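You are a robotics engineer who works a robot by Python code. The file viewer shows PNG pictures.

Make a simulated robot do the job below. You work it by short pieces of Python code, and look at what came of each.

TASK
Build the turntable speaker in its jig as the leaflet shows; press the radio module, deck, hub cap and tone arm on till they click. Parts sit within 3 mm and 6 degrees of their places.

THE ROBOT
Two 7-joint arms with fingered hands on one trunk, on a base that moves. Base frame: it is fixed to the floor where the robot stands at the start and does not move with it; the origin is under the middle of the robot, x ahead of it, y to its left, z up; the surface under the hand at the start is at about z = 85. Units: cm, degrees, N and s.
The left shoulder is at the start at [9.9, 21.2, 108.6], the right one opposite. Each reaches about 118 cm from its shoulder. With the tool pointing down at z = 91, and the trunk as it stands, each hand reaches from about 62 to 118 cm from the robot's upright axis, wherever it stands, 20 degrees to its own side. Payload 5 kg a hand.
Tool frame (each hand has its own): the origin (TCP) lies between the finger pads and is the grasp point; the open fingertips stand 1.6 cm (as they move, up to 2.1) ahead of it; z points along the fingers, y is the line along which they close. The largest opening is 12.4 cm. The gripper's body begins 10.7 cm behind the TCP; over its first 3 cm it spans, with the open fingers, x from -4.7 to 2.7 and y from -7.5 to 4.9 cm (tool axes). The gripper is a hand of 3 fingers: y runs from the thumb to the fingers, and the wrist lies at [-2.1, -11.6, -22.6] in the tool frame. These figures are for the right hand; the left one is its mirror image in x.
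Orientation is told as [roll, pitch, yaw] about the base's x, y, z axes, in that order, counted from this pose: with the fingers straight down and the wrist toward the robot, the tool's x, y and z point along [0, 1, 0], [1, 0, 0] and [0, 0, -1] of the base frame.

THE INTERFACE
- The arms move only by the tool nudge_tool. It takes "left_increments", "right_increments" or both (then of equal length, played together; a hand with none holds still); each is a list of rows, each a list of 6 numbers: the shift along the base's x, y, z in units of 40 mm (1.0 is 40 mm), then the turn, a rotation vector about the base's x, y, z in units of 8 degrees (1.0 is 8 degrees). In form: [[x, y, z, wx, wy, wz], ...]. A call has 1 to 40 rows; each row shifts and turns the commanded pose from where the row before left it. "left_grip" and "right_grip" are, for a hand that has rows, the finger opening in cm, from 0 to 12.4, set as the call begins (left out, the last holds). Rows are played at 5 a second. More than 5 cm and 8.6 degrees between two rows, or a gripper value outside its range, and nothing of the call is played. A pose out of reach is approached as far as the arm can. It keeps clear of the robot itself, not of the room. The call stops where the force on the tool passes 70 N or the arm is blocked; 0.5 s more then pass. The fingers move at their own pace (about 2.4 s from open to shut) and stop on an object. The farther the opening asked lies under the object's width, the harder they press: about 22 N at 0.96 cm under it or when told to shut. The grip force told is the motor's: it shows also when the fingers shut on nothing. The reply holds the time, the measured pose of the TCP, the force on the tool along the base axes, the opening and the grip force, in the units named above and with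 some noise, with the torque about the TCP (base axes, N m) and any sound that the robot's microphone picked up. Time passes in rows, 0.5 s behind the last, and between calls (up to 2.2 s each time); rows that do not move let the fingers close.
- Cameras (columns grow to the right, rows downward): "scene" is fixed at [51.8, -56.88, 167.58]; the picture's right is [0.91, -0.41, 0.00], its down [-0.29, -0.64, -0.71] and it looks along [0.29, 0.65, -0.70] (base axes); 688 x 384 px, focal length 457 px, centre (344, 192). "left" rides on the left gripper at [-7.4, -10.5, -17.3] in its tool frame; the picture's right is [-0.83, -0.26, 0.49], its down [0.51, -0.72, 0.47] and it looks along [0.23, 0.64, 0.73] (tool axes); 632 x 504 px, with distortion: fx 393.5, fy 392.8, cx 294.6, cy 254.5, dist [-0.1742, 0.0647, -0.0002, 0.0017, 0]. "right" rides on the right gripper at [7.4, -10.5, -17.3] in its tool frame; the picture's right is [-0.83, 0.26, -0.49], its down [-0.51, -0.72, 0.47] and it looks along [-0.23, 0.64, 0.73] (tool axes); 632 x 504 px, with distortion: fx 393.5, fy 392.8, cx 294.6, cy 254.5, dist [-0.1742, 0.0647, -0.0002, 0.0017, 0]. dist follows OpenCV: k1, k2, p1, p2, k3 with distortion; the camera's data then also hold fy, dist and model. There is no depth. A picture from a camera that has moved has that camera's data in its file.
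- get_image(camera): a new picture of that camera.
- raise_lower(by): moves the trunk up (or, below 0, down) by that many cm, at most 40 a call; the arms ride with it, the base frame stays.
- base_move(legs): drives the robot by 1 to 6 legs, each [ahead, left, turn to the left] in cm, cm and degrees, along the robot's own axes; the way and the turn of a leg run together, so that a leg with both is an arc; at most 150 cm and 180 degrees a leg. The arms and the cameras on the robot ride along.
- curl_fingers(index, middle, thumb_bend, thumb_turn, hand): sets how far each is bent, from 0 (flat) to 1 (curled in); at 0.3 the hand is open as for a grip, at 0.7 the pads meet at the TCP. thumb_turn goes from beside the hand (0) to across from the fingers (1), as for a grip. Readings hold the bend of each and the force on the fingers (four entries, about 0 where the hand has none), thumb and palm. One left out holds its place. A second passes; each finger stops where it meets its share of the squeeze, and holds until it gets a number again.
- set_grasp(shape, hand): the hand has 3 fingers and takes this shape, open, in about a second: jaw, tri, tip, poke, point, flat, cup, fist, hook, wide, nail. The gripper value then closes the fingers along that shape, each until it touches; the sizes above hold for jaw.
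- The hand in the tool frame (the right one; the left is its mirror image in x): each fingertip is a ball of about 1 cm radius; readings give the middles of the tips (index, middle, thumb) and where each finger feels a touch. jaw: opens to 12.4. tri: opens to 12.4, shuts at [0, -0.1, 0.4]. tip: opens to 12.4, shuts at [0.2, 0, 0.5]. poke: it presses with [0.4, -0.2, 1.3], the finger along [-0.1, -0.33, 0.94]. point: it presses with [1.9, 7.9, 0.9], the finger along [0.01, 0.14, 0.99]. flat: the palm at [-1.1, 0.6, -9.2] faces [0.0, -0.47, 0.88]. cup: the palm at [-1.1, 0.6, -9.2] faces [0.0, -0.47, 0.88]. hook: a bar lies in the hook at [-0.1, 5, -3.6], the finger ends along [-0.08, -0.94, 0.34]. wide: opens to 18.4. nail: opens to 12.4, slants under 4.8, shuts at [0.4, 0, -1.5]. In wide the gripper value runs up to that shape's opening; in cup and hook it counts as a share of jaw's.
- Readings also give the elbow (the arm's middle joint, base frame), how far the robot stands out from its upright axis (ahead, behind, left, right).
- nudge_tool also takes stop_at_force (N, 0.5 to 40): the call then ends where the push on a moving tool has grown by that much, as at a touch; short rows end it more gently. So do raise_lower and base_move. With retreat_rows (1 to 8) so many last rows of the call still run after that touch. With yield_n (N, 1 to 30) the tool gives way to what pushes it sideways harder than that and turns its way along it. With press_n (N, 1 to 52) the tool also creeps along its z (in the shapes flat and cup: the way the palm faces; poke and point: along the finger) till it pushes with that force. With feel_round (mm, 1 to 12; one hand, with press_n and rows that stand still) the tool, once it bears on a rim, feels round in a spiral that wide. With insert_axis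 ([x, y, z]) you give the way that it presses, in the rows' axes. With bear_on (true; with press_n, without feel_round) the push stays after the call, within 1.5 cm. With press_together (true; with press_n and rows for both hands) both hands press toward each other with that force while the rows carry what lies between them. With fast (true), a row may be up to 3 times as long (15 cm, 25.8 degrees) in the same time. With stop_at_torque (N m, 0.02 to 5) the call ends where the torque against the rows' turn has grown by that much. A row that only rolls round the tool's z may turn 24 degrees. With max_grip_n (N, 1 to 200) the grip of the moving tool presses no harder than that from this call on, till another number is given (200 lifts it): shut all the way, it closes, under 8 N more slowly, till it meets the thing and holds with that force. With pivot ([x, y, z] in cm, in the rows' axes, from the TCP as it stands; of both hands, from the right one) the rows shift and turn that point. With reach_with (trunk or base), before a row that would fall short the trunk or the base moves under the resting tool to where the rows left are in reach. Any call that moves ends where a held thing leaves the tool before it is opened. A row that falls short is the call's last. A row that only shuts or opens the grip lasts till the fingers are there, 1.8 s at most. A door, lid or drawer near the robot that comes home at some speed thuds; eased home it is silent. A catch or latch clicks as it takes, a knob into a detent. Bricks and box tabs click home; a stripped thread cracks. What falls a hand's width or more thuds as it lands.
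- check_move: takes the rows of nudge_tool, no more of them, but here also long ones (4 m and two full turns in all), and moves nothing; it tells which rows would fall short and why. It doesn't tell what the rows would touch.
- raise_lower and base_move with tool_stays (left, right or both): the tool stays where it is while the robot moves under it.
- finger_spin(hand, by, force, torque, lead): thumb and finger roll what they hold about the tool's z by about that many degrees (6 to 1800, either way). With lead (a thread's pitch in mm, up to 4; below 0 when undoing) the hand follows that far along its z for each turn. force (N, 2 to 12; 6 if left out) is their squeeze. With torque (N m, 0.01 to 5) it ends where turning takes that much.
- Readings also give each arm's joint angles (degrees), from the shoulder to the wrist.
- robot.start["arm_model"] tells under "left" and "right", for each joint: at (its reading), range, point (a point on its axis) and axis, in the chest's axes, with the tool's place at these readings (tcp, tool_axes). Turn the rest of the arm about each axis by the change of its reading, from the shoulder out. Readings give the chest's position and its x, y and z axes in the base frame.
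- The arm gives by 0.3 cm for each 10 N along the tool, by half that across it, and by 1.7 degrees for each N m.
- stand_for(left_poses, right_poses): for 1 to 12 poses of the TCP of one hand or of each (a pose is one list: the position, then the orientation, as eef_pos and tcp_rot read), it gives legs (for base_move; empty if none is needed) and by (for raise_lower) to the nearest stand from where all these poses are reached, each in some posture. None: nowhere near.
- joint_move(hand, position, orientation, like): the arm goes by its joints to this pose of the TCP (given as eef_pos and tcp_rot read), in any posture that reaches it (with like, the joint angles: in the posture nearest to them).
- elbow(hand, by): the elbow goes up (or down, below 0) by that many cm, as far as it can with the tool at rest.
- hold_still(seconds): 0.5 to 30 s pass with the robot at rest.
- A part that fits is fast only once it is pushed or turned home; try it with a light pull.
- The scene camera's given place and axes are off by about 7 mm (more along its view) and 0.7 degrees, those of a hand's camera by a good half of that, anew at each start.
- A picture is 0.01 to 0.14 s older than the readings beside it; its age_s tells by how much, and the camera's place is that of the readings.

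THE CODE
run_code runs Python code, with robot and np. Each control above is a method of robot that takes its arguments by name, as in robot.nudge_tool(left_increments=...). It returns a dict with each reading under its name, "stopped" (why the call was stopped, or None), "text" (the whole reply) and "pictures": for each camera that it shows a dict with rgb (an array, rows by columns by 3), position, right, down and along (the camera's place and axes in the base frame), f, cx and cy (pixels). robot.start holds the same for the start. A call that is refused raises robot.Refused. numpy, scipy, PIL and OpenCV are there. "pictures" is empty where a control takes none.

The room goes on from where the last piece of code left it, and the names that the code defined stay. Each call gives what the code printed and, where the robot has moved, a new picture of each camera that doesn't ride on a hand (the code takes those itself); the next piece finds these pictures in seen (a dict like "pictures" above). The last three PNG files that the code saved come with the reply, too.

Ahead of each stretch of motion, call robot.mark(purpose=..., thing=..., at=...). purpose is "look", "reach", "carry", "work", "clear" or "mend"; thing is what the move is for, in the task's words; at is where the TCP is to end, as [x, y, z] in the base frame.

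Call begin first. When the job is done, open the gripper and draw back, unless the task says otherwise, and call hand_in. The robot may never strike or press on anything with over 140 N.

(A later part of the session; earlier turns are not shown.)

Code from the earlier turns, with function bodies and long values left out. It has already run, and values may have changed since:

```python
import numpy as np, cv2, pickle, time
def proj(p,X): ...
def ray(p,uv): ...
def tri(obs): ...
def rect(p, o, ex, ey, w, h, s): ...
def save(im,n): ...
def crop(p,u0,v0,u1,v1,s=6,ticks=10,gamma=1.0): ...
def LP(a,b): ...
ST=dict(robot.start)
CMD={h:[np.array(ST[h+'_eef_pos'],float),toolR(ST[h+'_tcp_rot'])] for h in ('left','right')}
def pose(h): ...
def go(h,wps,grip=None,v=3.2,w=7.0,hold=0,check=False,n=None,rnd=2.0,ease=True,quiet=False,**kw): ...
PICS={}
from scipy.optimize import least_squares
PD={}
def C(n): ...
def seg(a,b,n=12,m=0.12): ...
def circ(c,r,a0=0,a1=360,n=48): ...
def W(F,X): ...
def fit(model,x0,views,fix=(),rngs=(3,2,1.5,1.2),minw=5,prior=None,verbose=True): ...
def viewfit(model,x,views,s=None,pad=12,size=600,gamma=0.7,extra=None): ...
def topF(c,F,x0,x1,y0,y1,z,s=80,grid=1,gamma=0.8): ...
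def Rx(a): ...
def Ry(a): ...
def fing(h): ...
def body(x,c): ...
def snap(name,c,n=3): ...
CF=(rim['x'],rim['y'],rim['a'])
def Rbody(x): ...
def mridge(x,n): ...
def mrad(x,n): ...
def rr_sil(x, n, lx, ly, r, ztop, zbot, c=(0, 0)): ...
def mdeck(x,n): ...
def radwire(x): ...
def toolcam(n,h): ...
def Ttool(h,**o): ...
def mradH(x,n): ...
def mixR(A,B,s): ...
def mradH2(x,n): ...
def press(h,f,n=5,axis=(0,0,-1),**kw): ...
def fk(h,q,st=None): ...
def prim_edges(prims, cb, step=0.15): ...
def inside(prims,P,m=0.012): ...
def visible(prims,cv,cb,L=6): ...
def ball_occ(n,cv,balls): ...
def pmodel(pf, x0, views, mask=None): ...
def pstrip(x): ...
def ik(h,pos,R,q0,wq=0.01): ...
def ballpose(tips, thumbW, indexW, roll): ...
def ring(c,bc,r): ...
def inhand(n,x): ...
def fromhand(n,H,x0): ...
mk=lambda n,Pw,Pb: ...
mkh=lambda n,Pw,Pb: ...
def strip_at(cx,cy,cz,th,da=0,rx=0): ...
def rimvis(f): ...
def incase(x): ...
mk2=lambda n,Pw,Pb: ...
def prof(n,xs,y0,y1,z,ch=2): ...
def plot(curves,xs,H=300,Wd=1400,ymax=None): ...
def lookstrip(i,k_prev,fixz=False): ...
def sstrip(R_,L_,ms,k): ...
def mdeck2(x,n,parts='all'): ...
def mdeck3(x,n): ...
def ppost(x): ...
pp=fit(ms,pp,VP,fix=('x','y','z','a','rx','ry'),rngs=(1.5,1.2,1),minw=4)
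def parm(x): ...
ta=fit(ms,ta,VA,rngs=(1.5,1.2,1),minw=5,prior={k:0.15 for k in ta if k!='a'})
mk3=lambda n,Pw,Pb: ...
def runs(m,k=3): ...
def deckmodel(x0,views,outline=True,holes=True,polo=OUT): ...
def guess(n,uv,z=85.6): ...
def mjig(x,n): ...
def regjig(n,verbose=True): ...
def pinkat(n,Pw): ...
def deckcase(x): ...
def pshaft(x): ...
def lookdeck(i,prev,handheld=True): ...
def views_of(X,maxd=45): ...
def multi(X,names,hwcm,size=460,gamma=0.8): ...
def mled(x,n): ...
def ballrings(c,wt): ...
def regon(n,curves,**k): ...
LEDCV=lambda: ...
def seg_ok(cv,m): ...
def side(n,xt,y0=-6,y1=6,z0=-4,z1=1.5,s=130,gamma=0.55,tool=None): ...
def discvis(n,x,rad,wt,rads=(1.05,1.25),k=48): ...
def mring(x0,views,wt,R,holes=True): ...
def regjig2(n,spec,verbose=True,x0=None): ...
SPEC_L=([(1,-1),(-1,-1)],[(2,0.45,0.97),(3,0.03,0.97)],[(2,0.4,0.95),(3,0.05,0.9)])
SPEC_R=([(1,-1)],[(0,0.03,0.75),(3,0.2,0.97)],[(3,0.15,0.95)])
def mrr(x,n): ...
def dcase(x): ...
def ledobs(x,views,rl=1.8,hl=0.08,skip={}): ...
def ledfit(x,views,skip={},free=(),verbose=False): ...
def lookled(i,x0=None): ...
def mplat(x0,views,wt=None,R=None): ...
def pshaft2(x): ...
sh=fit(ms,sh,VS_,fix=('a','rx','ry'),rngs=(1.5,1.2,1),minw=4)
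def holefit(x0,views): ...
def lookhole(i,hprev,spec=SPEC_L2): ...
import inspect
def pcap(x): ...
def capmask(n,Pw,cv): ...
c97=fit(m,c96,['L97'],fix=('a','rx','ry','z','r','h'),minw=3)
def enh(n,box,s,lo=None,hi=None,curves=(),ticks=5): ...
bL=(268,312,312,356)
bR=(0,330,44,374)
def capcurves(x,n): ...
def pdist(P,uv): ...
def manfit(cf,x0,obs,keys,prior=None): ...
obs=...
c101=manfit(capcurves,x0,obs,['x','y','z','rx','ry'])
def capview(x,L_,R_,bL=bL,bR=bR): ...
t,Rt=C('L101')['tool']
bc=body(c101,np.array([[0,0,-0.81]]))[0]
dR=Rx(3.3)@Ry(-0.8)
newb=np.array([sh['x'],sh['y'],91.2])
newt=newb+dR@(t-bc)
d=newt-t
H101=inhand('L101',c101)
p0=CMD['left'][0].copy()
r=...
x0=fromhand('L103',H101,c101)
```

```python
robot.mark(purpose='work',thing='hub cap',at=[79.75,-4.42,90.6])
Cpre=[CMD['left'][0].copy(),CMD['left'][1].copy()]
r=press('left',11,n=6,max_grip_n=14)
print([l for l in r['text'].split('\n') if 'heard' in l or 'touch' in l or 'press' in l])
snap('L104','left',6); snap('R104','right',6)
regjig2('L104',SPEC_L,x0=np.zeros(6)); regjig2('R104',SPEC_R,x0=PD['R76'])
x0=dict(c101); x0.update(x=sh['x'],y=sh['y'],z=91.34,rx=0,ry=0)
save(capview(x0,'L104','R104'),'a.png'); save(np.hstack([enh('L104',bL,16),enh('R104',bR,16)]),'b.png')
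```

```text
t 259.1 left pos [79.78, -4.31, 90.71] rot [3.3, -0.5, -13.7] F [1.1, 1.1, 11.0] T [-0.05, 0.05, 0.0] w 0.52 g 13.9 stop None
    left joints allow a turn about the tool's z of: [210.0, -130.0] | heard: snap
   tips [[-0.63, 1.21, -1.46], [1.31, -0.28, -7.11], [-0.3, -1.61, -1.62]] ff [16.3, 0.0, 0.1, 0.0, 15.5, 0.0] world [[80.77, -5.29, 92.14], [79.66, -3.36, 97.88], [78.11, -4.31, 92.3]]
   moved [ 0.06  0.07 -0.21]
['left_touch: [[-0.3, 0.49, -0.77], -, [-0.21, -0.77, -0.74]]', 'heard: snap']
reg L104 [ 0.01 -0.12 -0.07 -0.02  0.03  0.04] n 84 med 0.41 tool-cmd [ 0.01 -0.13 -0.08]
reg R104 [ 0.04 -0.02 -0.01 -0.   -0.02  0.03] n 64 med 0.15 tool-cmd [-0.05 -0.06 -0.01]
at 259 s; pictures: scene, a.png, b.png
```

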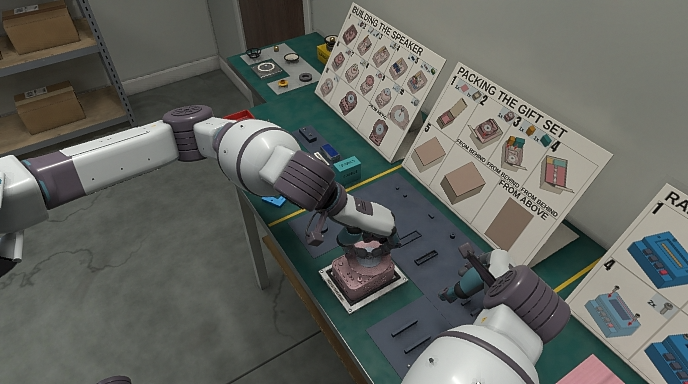

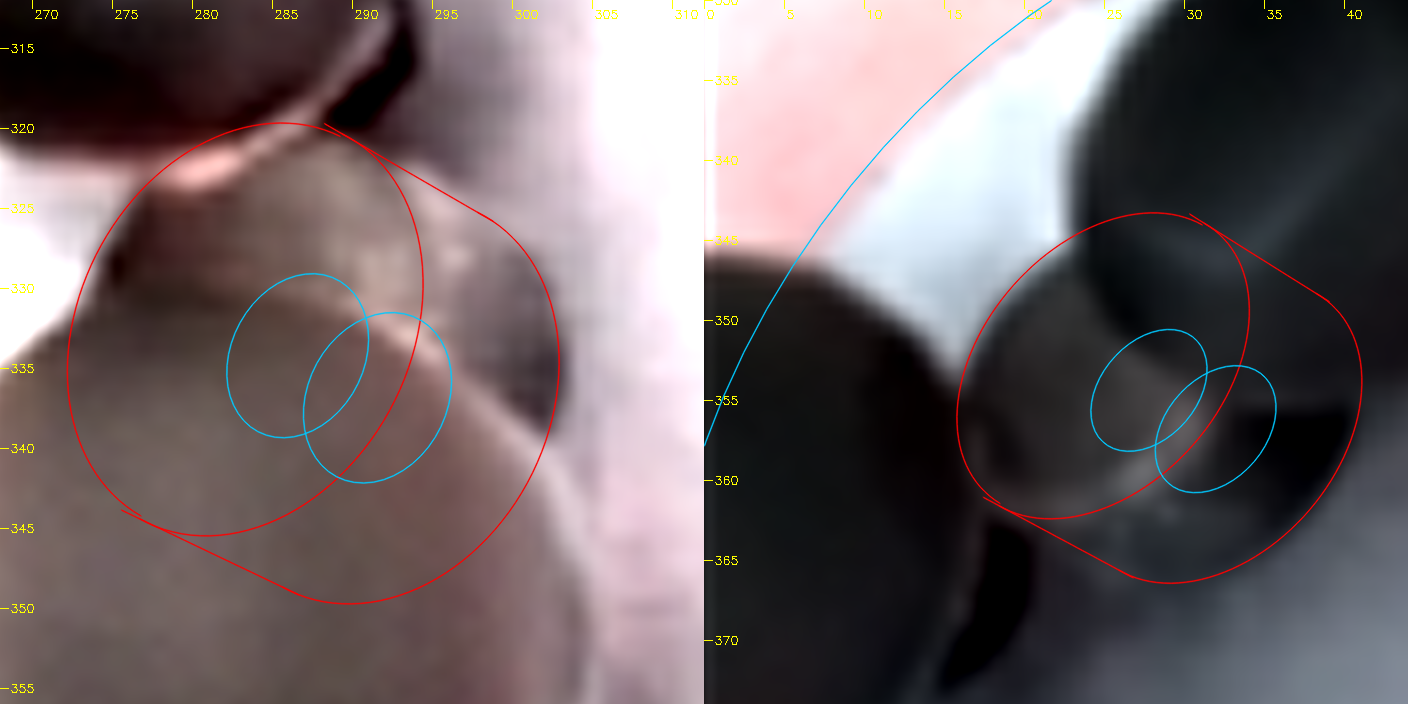

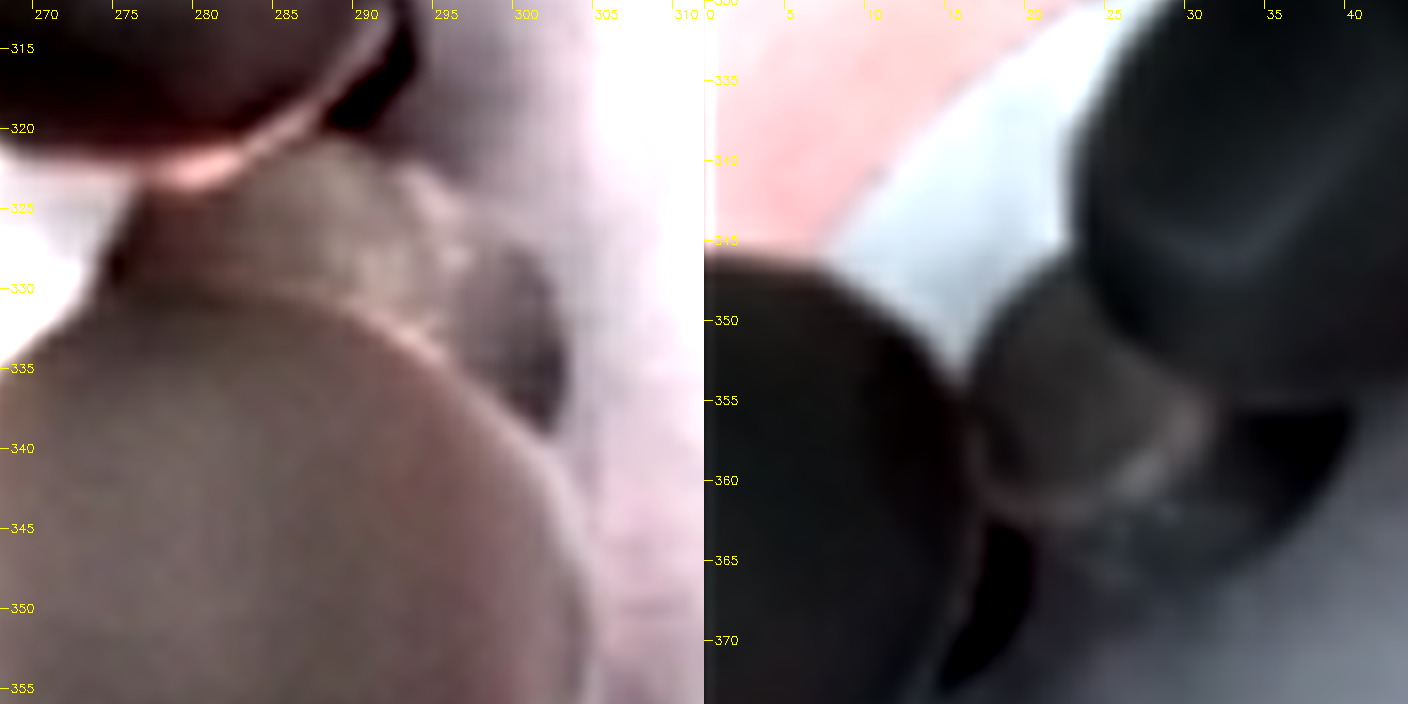

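```python
m0=pose('left')[0]
go('left',[(CMD['left'][0]+[0,0,0.55],None)],n=3,ease=False,hold=3,max_grip_n=3); fing('left'); print(pose('left')[0]-m0, ST.get('left_mean force'))
snap('L105','left',6); snap('R105','right',6)
regjig2('L105',SPEC_L,x0=np.zeros(6)); regjig2('R105',SPEC_R,x0=PD['R76'])
save(capview(x0,'L105','R105'),'a.png')
```

```text
t 260.7 left pos [79.79, -4.33, 90.74] rot [3.4, -0.3, -13.6] F [0.5, -0.9, 2.6] T [-0.04, -0.02, -0.01] w 0.48 g 3.2 stop None
    left joints allow a turn about the tool's z of: [210.0, -130.0]
   tips [[-0.63, 1.21, -1.46], [1.27, -0.43, -6.52], [-0.3, -1.61, -1.62]] ff [4.9, 0.0, 0.0, 0.0, 4.4, 0.0] world [[80.79, -5.31, 92.17], [79.55, -3.36, 97.32], [78.12, -4.33, 92.33]]
[ 0.01 -0.02  0.03] [0.26, -0.17, 2.65]
reg L105 [-0.02 -0.14 -0.06 -0.01  0.03 -0.02] n 84 med 0.4 tool-cmd [ 0.02 -0.15 -0.61]
reg R105 [ 0.04 -0.03 -0.02 -0.01 -0.02  0.03] n 64 med 0.12 tool-cmd [-0.01 -0.07 -0.02]
at 261 s; pictures: scene, a.png
```

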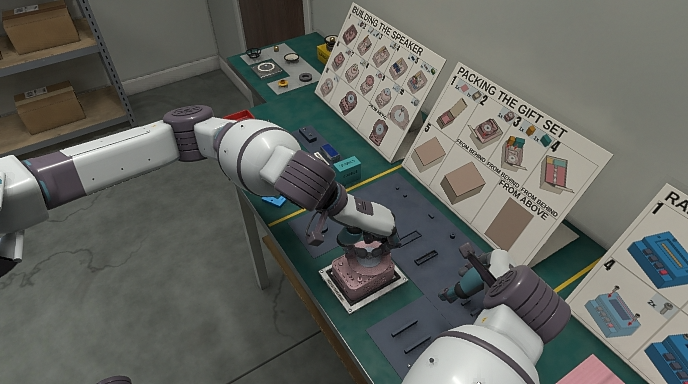

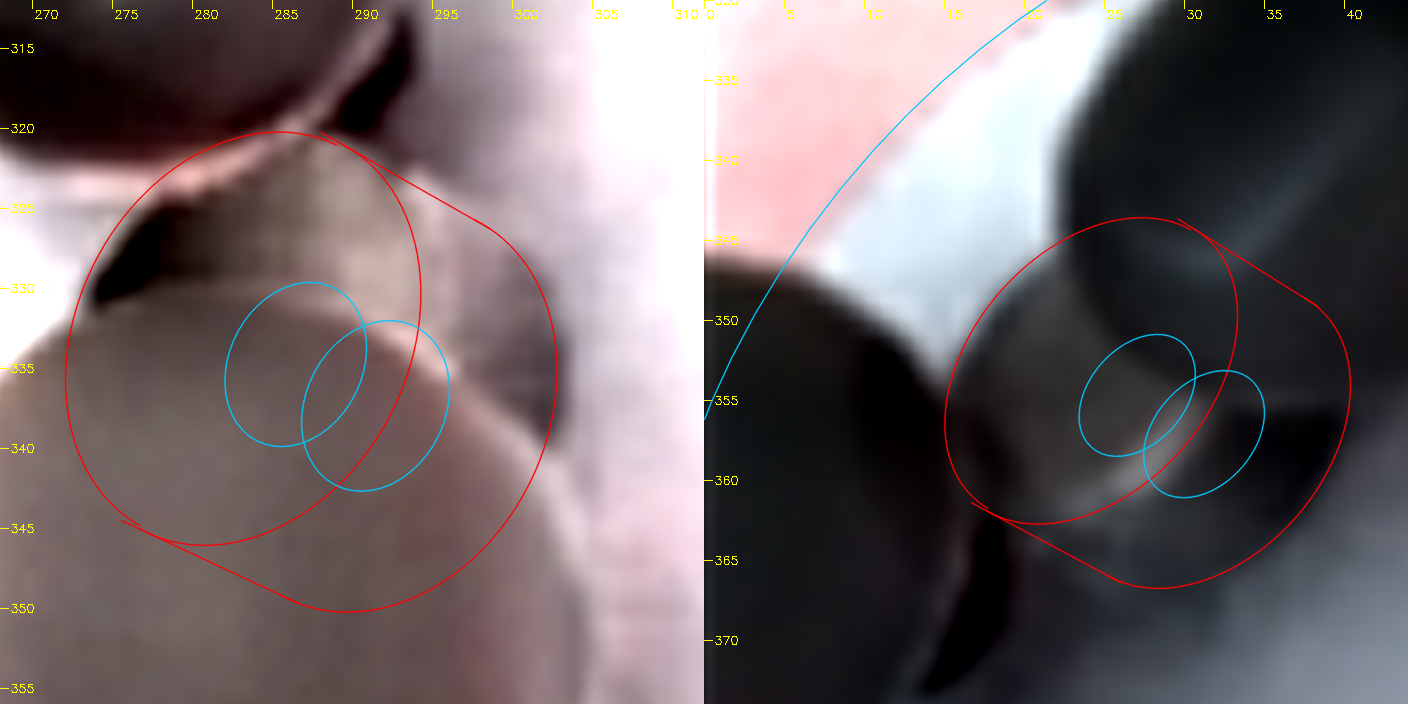

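```python
go('left',[(CMD['left'][0]+[0,0,0.3],None)],n=2,ease=False,hold=3); fing('left'); print(pose('left')[0]-m0, ST.get('left_mean force'))
snap('L106','left',6); snap('R106','right',6)
regjig2('L106',SPEC_L,x0=np.zeros(6)); regjig2('R106',SPEC_R,x0=PD['R76'])
save(capview(x0,'L106','R106'),'a.png')
```

```text
t 261.8 left pos [79.72, -4.48, 90.91] rot [3.4, -0.3, -13.6] F [-0.5, 1.2, -1.0] T [0.01, 0.01, 0.0] w 0.42 g 3.3 stop None
    left joints allow a turn about the tool's z of: [210.0, -130.0]
   tips [[-0.66, 1.05, -1.44], [1.29, -0.33, -6.44], [-0.3, -1.61, -1.62]] ff [3.7, 0.1, 0.1, 0.0, 3.3, 0.0] world [[80.56, -5.45, 92.31], [79.58, -3.51, 97.41], [78.05, -4.48, 92.5]]
[-0.06 -0.17  0.2 ] [-0.18, 0.04, -0.29]
reg L106 [ 0.03  0.02 -0.07  0.    0.03 -0.03] n 85 med 0.39 tool-cmd [-0.   -0.15 -0.75]
reg R106 [ 0.04 -0.08 -0.05 -0.02 -0.02  0.03] n 64 med 0.13 tool-cmd [ 0.  -0.1  0. ]
at 262 s; pictures: scene, a.png
```

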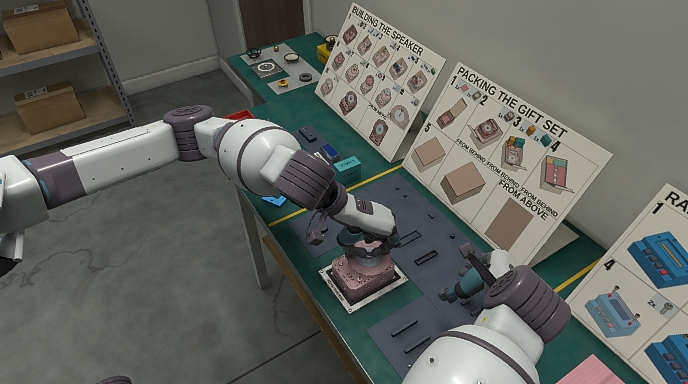

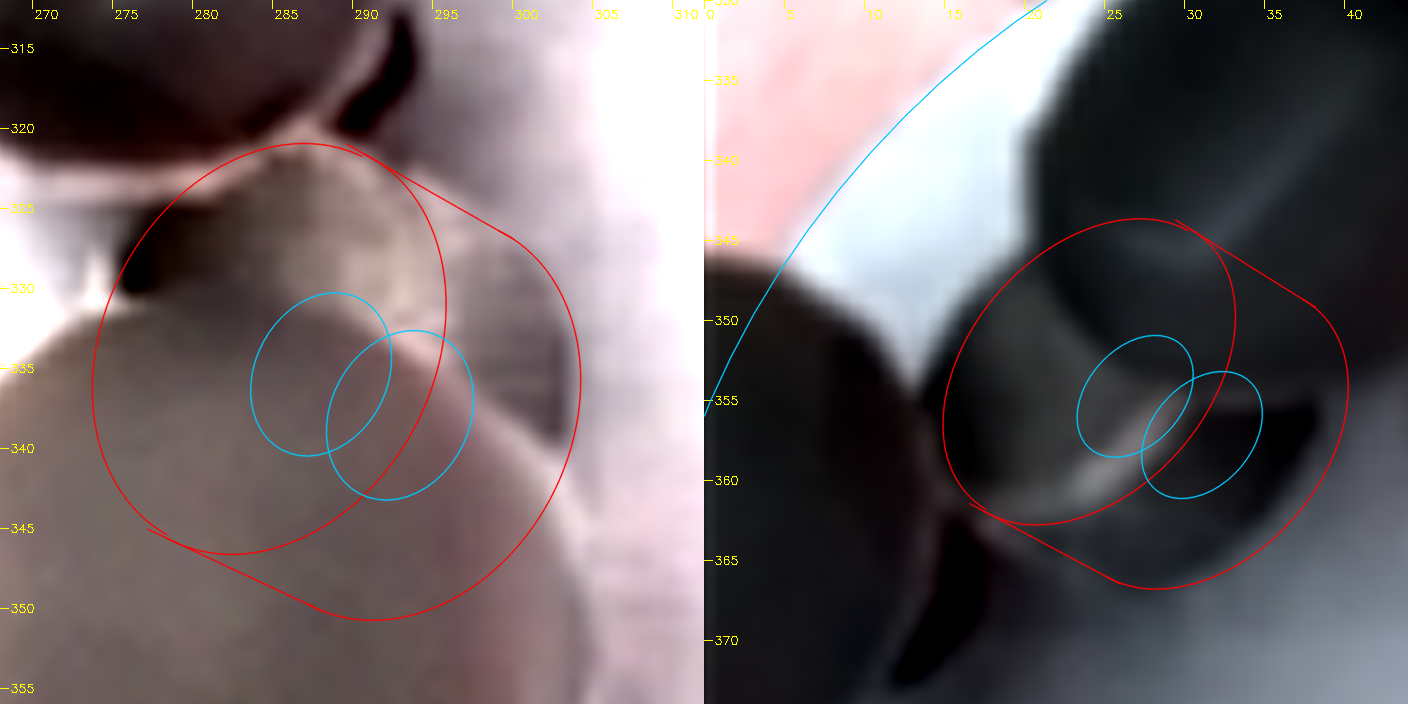

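```python
def flow(n0,n1,boxes):
    a=PICS[n0]['rgbf'].mean(2).astype(np.float32); b=PICS[n1]['rgbf'].mean(2).astype(np.float32)
    for name,(u0,v0,u1,v1) in boxes.items():
        M=np.eye(2,3,dtype=np.float32); mask=None
        try:
            M[0,2]=u0; M[1,2]=v0
            cc,M=cv2.findTransformECC(a[v0:v1,u0:u1].copy(),b,M,cv2.MOTION_TRANSLATION,(3,100,1e-6),None,1)
            print(name,round(M[0,2]-u0,2),round(M[1,2]-v0,2),round(cc,3))
        except Exception as e: print(name,'fail')
bx={'label rim':(5,380,55,400),'platter rim':(20,385,95,432),'post':(8,432,36,458),'case corner':(105,340,140,400),'jig screw':(150,345,178,368),'grille':(60,400,110,460),'cap':(24,356,42,369)}
for a_,b_ in (('R103','R105'),('R105','R106')):
    print(a_,b_); flow(a_,b_,bx)
save(np.hstack([crop(PICS[n],0,320,120,460,6,gamma=0.7) for n in ('R105','R106')]),'a.png')
```

```text
R103 R105
label rim 0.44 0.29 0.954
platter rim 0.41 0.3 0.987
post 0.35 0.21 0.984
case corner 0.28 0.26 0.996
jig screw 0.27 0.04 0.998
grille 0.18 0.31 0.987
cap 1.13 1.27 0.944
R105 R106
label rim -1.71 -0.11 0.976
platter rim -0.92 -0.13 0.977
post -0.5 0.16 0.984
case corner -0.35 -0.16 0.995
jig screw -0.26 0.05 0.997
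grille -0.31 -0.05 0.984
cap -1.87 -0.33 0.981
at 262 s; pictures: a.png
```

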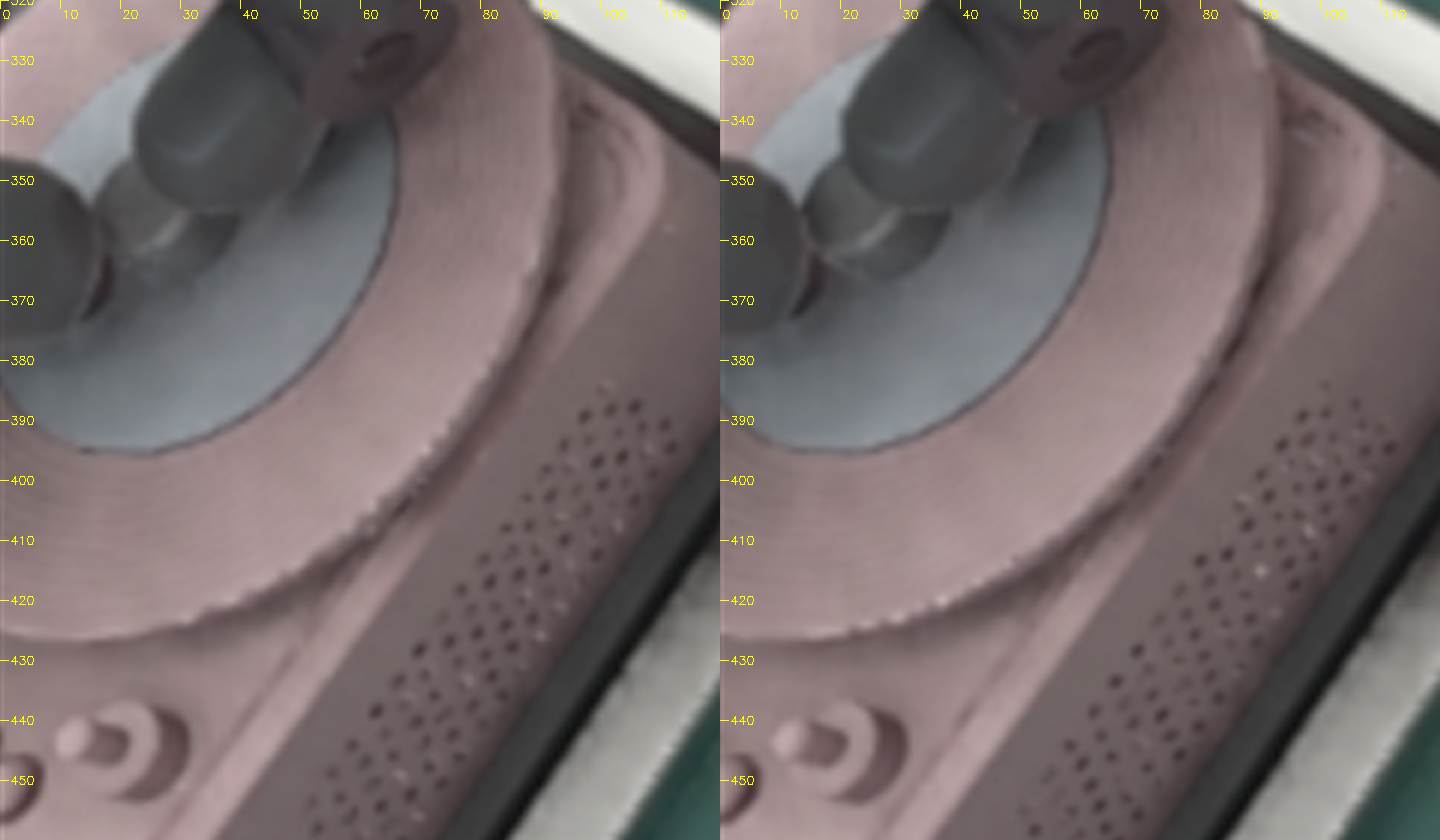

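```python
go('left',[(CMD['left'][0]+[0,0,-0.27],None)],n=2,ease=False,hold=1); print(ST.get('left_mean force'))
robot.mark(purpose='clear',thing='hub cap',at=[79.75,-4.4,92.5])
go('left',[(CMD['left'][0]+[0,0,0.12],None)],grip=2.0,n=2,ease=False,hold=1); fing('left')
snap('L107','left',6); snap('R107','right',6)
regjig2('L107',SPEC_L,x0=np.zeros(6)); regjig2('R107',SPEC_R,x0=PD['R76'])
save(capview(x0,'L107','R107'),'a.png'); flow('R105','R107',bx); flow('R94','R107',{k:bx[k] for k in ('label rim','platter rim','post','jig screw')})
```

```text
t 262.5 left pos [79.8, -4.46, 90.65] rot [3.4, -0.3, -13.6] F [1.5, 0.0, 0.8] T [-0.03, 0.0, 0.02] w 0.42 g 3.0 stop None
    left joints allow a turn about the tool's z of: [210.0, -130.0]
None
t 264.3 left pos [79.8, -4.46, 90.67] rot [3.4, -0.3, -13.6] F [0.7, 0.1, 0.8] T [-0.04, 0.02, 0.02] w 1.95 g 0.0 stop None
    left joints allow a turn about the tool's z of: [210.0, -130.0]
   tips [[-0.54, 2.05, -1.44], [1.32, -0.42, -5.71], [-0.39, -2.1, -1.53]] ff [0.0, 0.0, 0.1, 0.0, 0.0, 0.1] world [[81.64, -5.55, 92.09], [79.59, -3.4, 96.45], [77.64, -4.43, 92.16]]
reg L107 [-0.02 -0.01 -0.01 -0.01  0.02 -0.02] n 85 med 0.37 tool-cmd [ 0.02 -0.15 -0.74]
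reg R107 [ 0.04 -0.07 -0.05 -0.02 -0.02  0.02] n 64 med 0.12 tool-cmd [-0.  -0.1 -0. ]
label rim -0.71 0.28 0.972
platter rim -0.51 0.23 0.99
post -0.47 0.28 0.99
case corner -0.05 -0.77 0.935
jig screw -0.09 -0.05 0.957
grille -0.47 0.31 0.989
cap -0.36 -0.13 0.929
label rim fail
platter rim -0.3 0.59 0.952
post -0.3 0.36 0.951
jig screw 0.32 -0.07 0.884
at 264 s; pictures: scene, a.png
```

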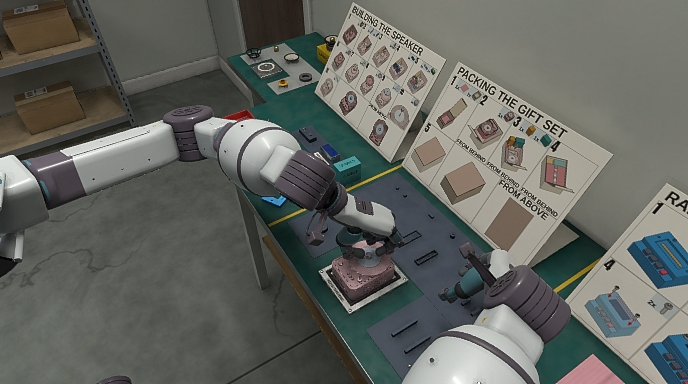

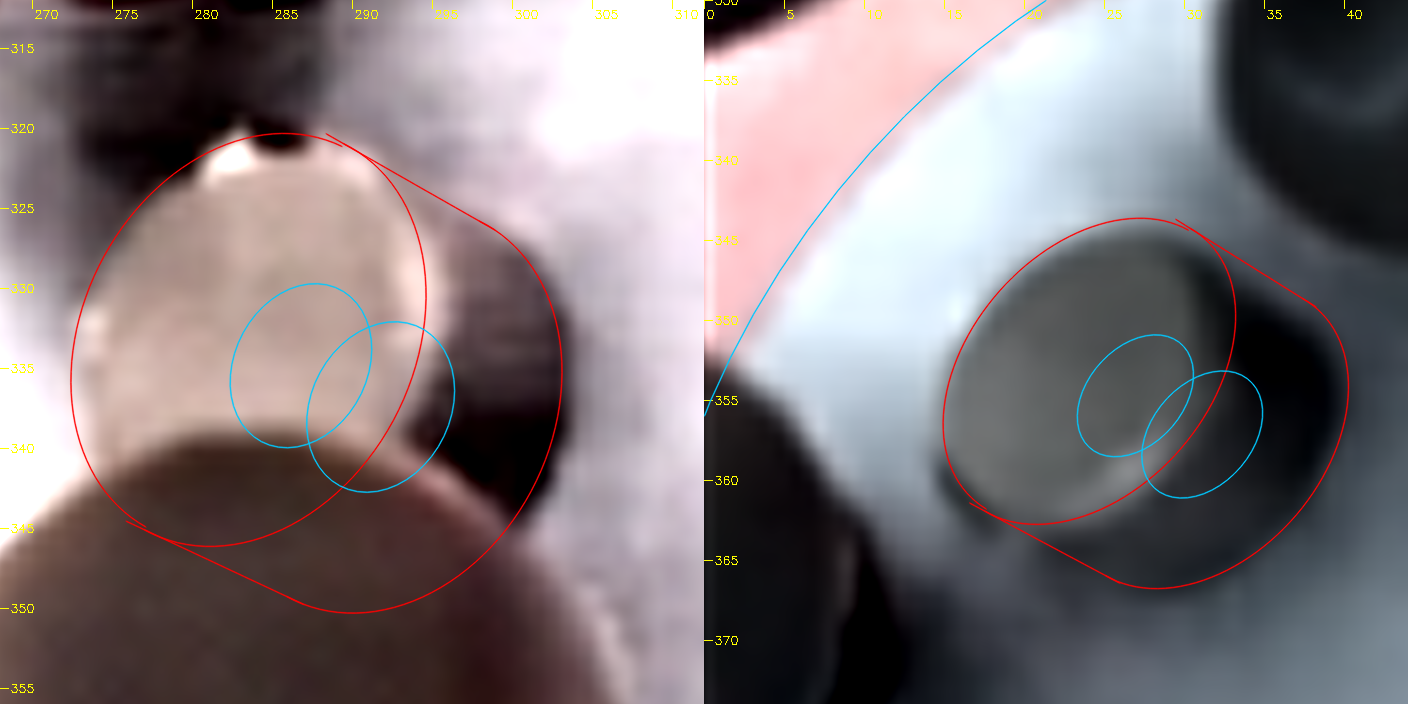

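```python
CMD['left'][0]=CMD['left'][0]+[0,-0.15,-0.64]
print(ta); print(pp)
X=np.array([102.6,-16.0,86.7]); vs=views_of(X); print(vs)
names=[v[1] for v in vs][:6]
save(np.vstack([multi(X,names[:3],4.2,size=520),multi(X,(names[3:6]+names)[:3],4.2,size=520)]),'a.png')
```

```text
{'x': np.float64(102.52286255490469), 'y': np.float64(-17.831232035550332), 'z': np.float64(87.12907068928358), 'a': np.float64(88.35898382179035), 'r1': np.float64(0.4662857601229284), 'h1': np.float64(0.2407239018764767), 'r2': np.float64(0.4463716362564366), 'h2': np.float64(1.4553702197013754), 'l1': np.float64(3.5170387605942204), 'l2': np.float64(5.098816040164491), 'l0': np.float64(1.351697420147913), 'w1': np.float64(0.00488508834964365), 't1': np.float64(0.11569717806231582), 'z1': np.float64(0.1374439161551052), 'w2': np.float64(0.25502726200206677), 't2': np.float64(0.0032763208423367196), 'z2': np.float64(0.18969895966358707)}
{'x': np.float64(94.8777859676244), 'y': np.float64(-18.916845494834828), 'z': np.float64(86.32513455138597), 'a': np.float64(90.99627637225308), 'rx': np.float64(-0.64935562495807), 'ry': np.float64(4.443740822720306), 'qx': np.float64(-2.8930497064381875), 'qy': np.float64(-3.0892481034308337), 'r1': np.float64(0.46691763796476804), 'h1': np.float64(0.2696611274295964), 'r2': np.float64(0.19264402609457337), 'h2': np.float64(1.227111236393053)}
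[(25.8, 'R61', [84.0, -13.0, 104.0]), (28.4, 'R62', [84.0, -13.0, 108.0]), (32.1, 'L16', [83.0, 3.0, 103.0]), (34.1, 'L15', [83.0, 3.0, 107.0]), (36.1, 'L72', [78.0, 3.0, 104.0]), (37.0, 'R67', [83.0, 6.0, 109.0]), (37.8, 'R47', [70.0, -18.0, 106.0]), (37.8, 'R65', [81.0, 6.0, 108.0]), (39.1, 'R63', [81.0, 6.0, 111.0]), (39.7, 'R52', [69.0, -17.0, 108.0]), (39.8, 'R45', [70.0, -18.0, 110.0]), (40.2, 'L21', [86.0, 17.0, 102.0]), (40.2, 'R54', [76.0, 4.0, 110.0]), (40.4, 'L74', [68.0, -9.0, 107.0]), (41.3, 'R10', [74.0, -21.0, 116.0]), (41.4, 'L35', [66.0, -14.0, 105.0]), (42.4, 'L42', [67.0, -13.0, 109.0]), (43.2, 'R58', [76.0, 5.0, 113.0]), (43.3, 'L98', [79.0, 17.0, 103.0]), (43.8, 'L44', [63.0, -14.0, 105.0]), (43.9, 'L4', [74.0, 4.0, 114.0])]
at 264 s; pictures: a.png
```

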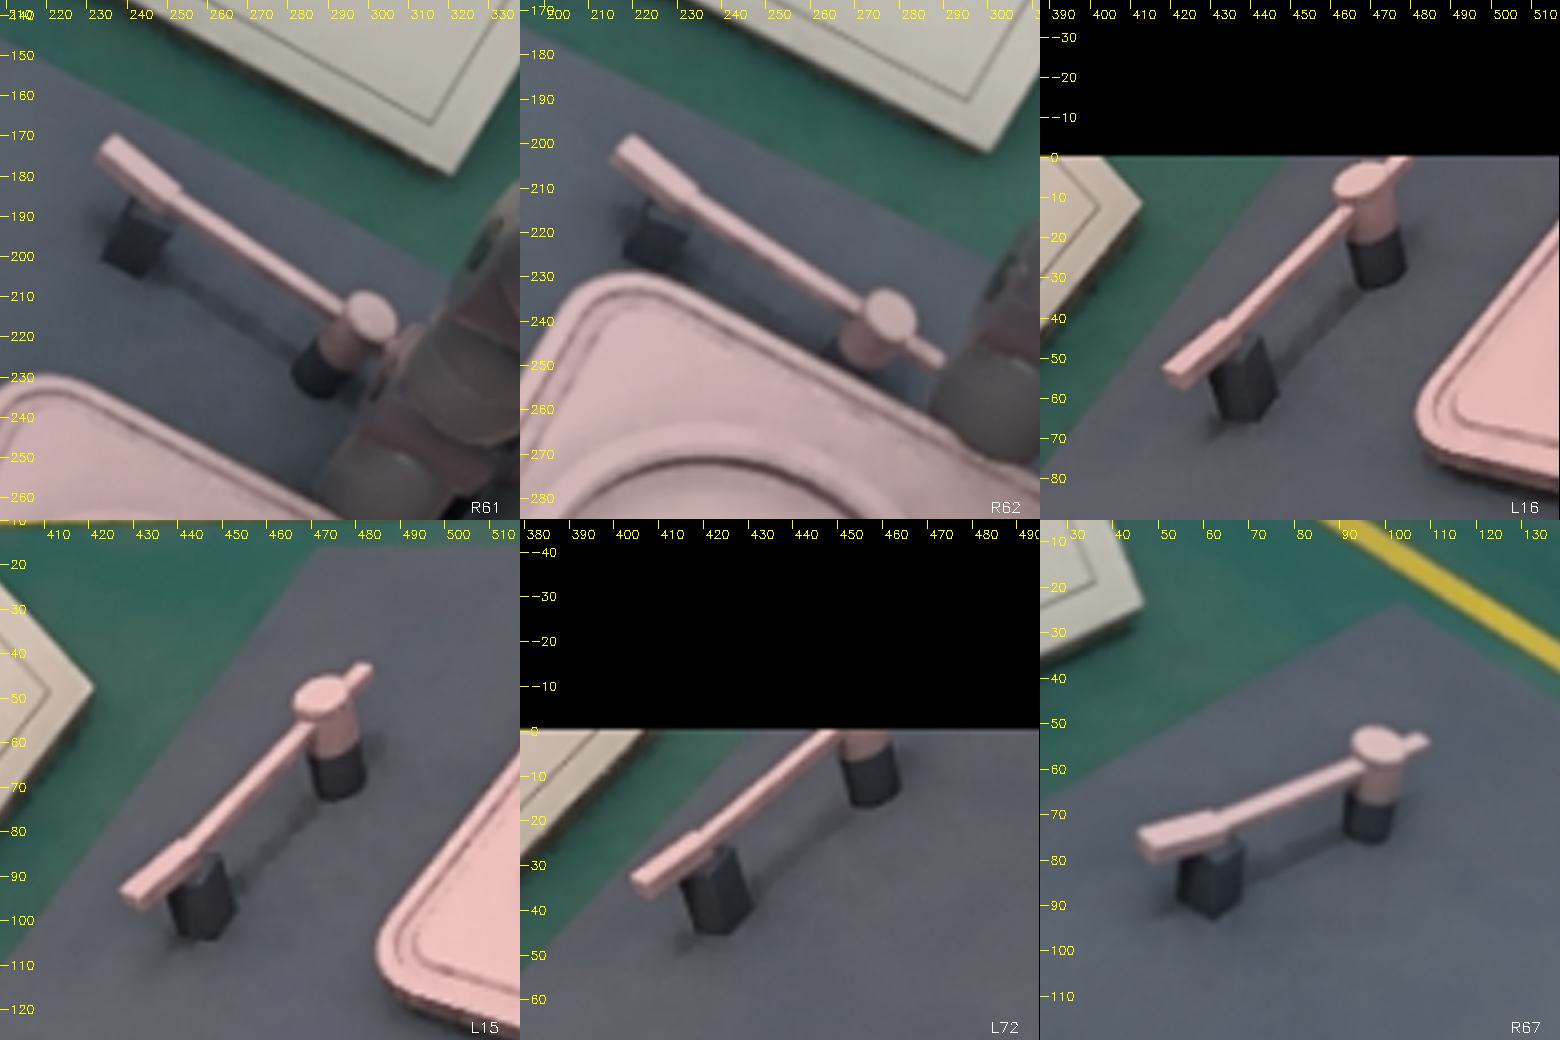

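```python
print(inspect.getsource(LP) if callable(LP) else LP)
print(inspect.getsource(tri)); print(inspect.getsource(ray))
save(np.vstack([np.hstack([PICS[n]['rgb'] for n in ('L0','L1','L2')]),np.hstack([PICS[n]['rgb'] for n in ('L3','R65','R54')])]),'a.png')
```

```text
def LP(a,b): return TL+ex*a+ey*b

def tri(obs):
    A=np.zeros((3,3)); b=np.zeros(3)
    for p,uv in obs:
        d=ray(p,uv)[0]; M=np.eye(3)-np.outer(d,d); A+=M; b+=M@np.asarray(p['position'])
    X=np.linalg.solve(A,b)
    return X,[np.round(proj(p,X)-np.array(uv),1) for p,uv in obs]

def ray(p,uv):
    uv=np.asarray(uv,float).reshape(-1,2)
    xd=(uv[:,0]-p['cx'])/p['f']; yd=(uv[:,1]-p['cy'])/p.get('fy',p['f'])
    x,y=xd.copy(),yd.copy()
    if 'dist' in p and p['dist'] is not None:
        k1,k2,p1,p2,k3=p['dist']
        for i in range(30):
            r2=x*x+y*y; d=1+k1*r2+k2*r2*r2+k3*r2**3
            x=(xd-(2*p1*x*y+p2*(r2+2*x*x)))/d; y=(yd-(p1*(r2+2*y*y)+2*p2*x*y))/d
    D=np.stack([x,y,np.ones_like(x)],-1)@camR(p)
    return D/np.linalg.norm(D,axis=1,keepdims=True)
at 264 s; pictures: a.png
```

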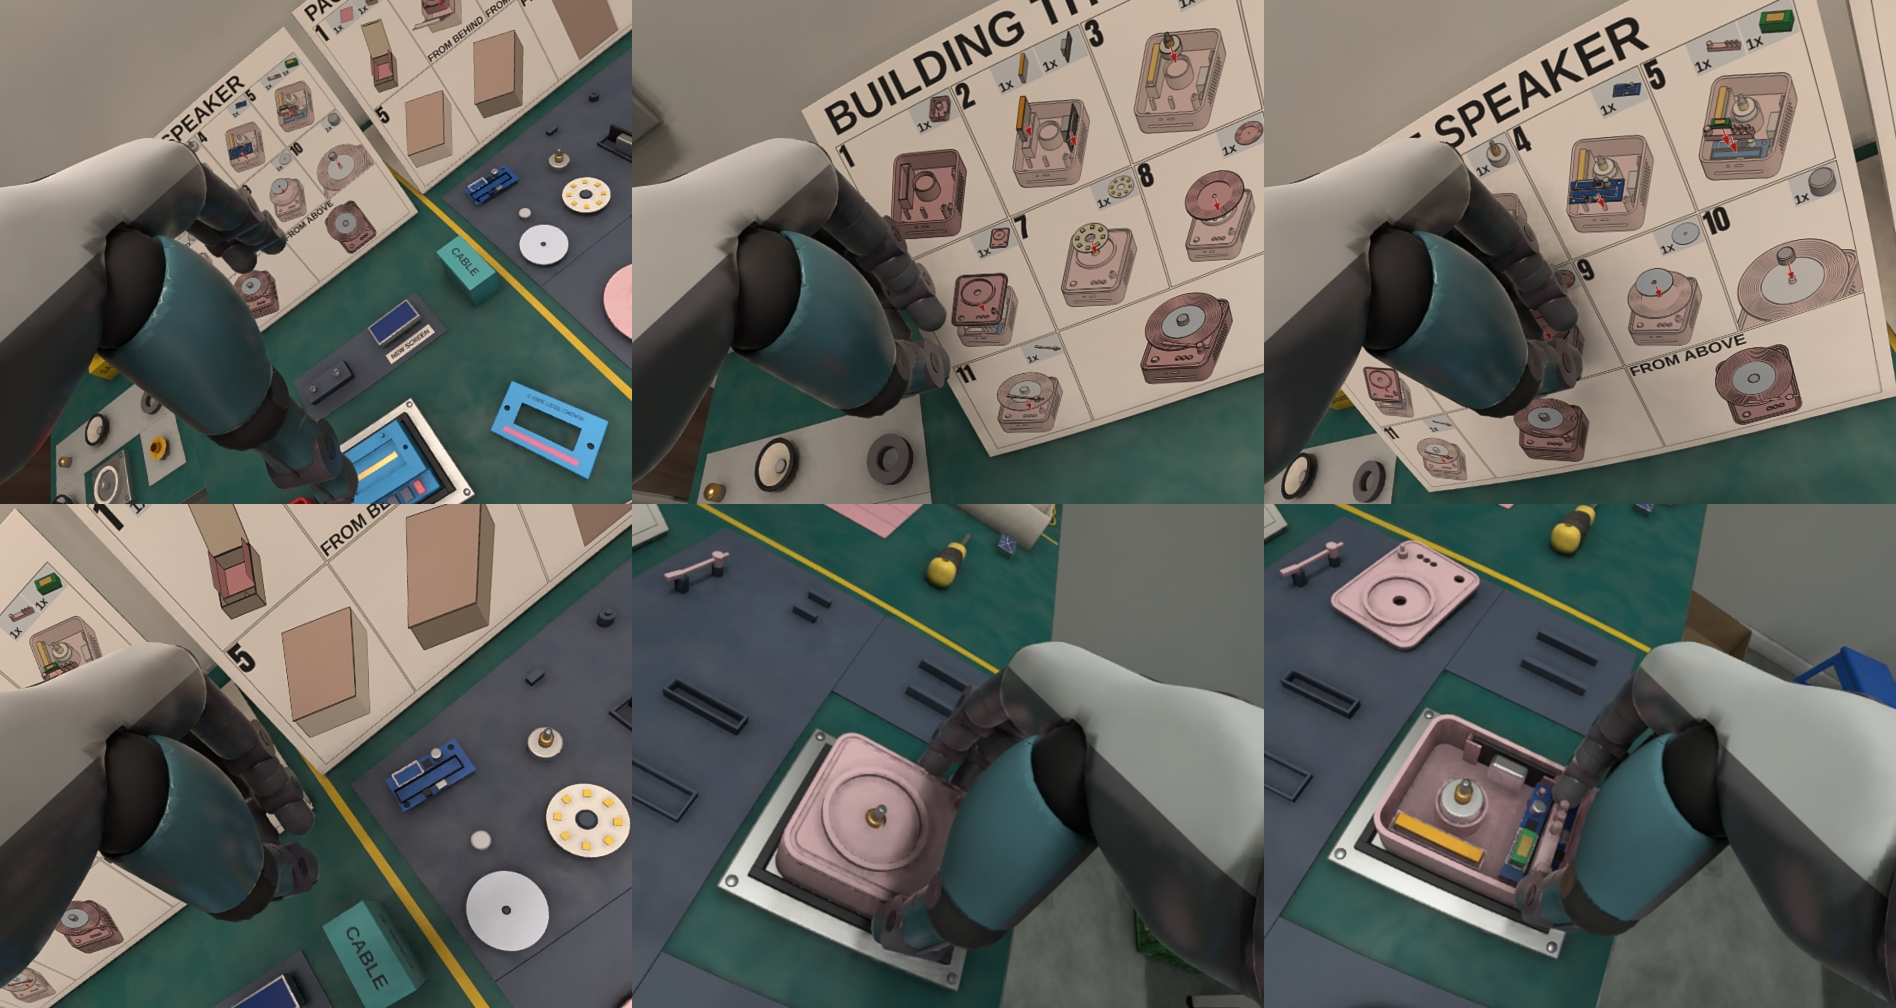

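```python
c=C('L2')
cor=np.array([(360.5,360),(600,292),(618,392),(400,447)])
D=ray(c,cor)
# parallelogram constraint: a*D0 + c*D2 = b*D1 + d*D3
A_=np.c_[D[1],-D[2],D[3]]; k=np.linalg.solve(A_,D[0]); Pq=np.array([D[0],k[0]*D[1],k[1]*D[2],k[2]*D[3]])*30+c['position']
e1=Pq[1]-Pq[0]; e2=Pq[3]-Pq[0]; print(np.linalg.norm(e1),np.linalg.norm(e2),np.degrees(np.arccos(e1@e2/np.linalg.norm(e1)/np.linalg.norm(e2))))
w_,h_=np.linalg.norm(e1),np.linalg.norm(e2)
im=rect(c,Pq[0]+e1*0.27,e1/w_,e2/h_,w_*0.46,h_,130)
im=(255*np.clip((im/255.-0.05)/0.65,0,1)**0.8).astype(np.uint8)
save(im,'a.png')
save(np.hstack([crop(PICS['L1'],500,285,610,395,7,gamma=0.7),crop(PICS['L1'],350,345,440,455,7,gamma=0.7)]),'b.png')
```

```text
17.773348641983116 9.373066792403343 84.96327296297598
at 264 s; pictures: a.png, b.png
```

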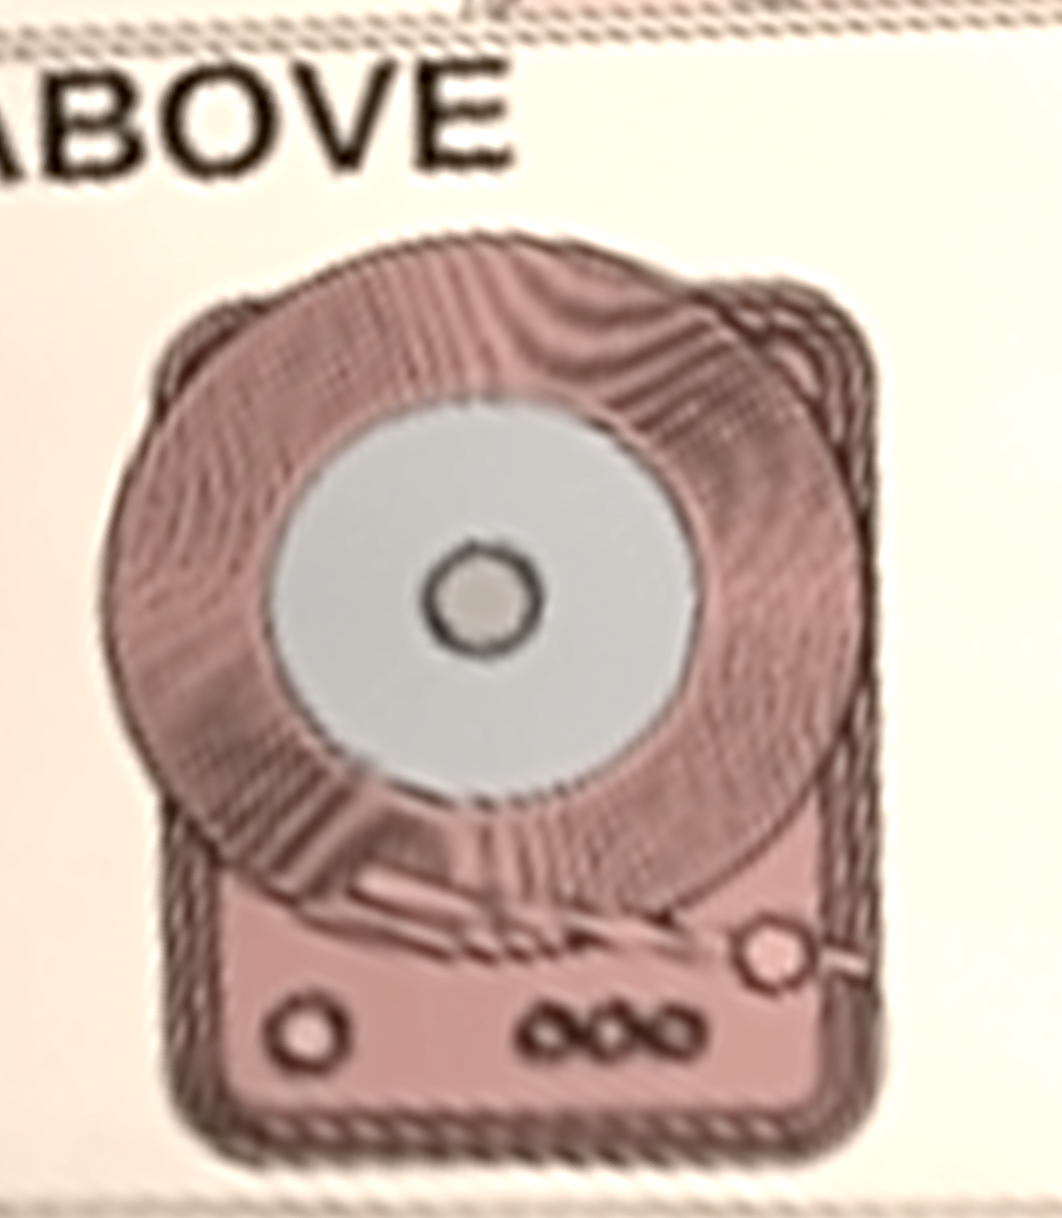

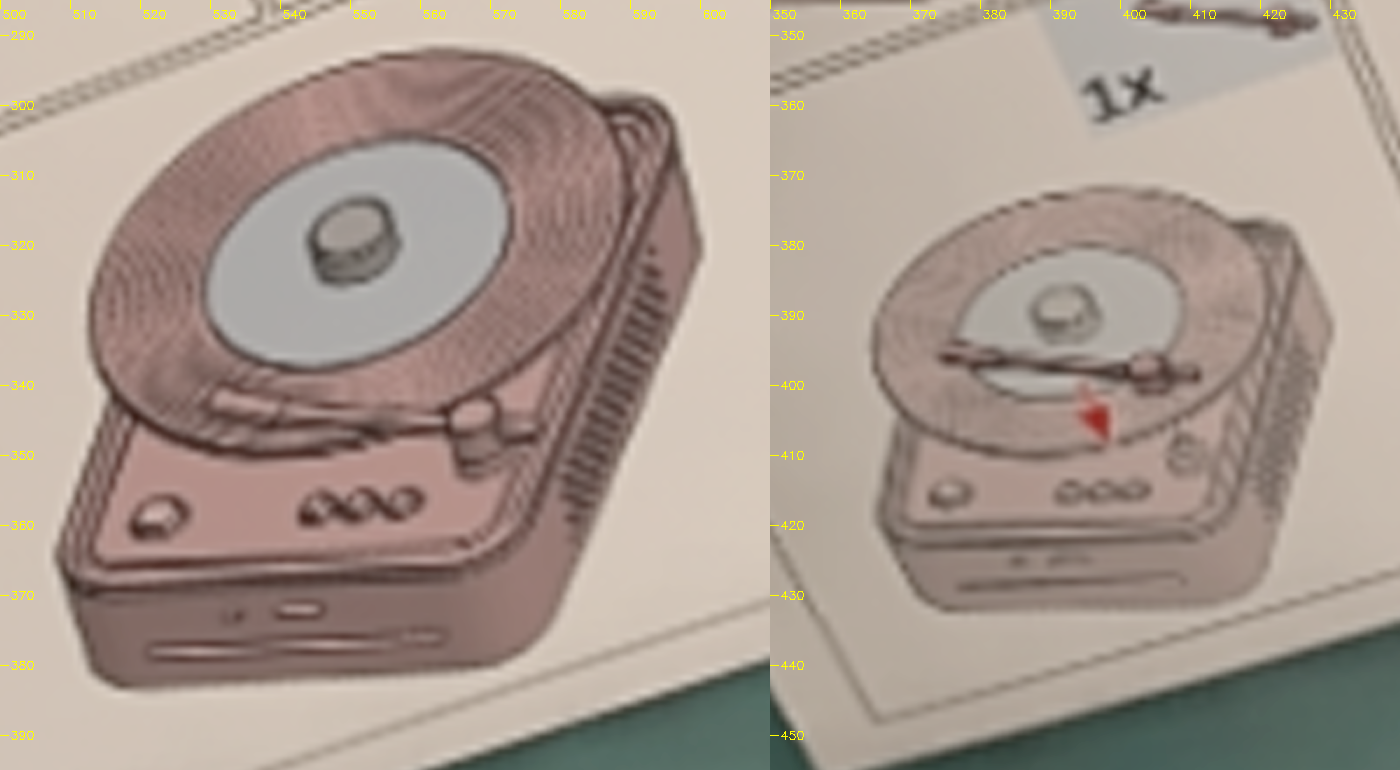

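```python
save(np.hstack([topF(C(n),(0,0,0),94,114,-28,-6,85.1,s=35) for n in ('R61','L15')]),'a.png')
# refit post on deck with recent views
def ppost2(x): return [('cyl',0,0,x['r1'],0,x['h1'],9),('cyl',0,0,x['r2'],x['h1'],x['h2'],6)]
P0=W(CF,np.array([-2.87,-3.08,89.72])); print(P0)
q0=dict(x=P0[0],y=P0[1],z=89.72,a=0,rx=0,ry=0,r1=0.467,h1=0.5,r2=0.19,h2=1.23)
vw=['L107','R107','L92','L102']
m=pmodel(ppost2,q0,vw)
q1=fit(m,q0,vw,fix=('a','rx','ry'),minw=3,rngs=(2,1.5,1.2))
save(viewfit(m,q1,vw,size=420,pad=5),'b.png')
```

```text
[75.57 -8.83 89.72]
{'x': 75.574, 'y': -8.851, 'z': 89.722, 'a': 0.0, 'rx': 0.0, 'ry': 0.0, 'r1': 0.451, 'h1': 0.572, 'r2': 0.176, 'h2': 1.224} med 0.31 233
at 264 s; pictures: a.png, b.png
```

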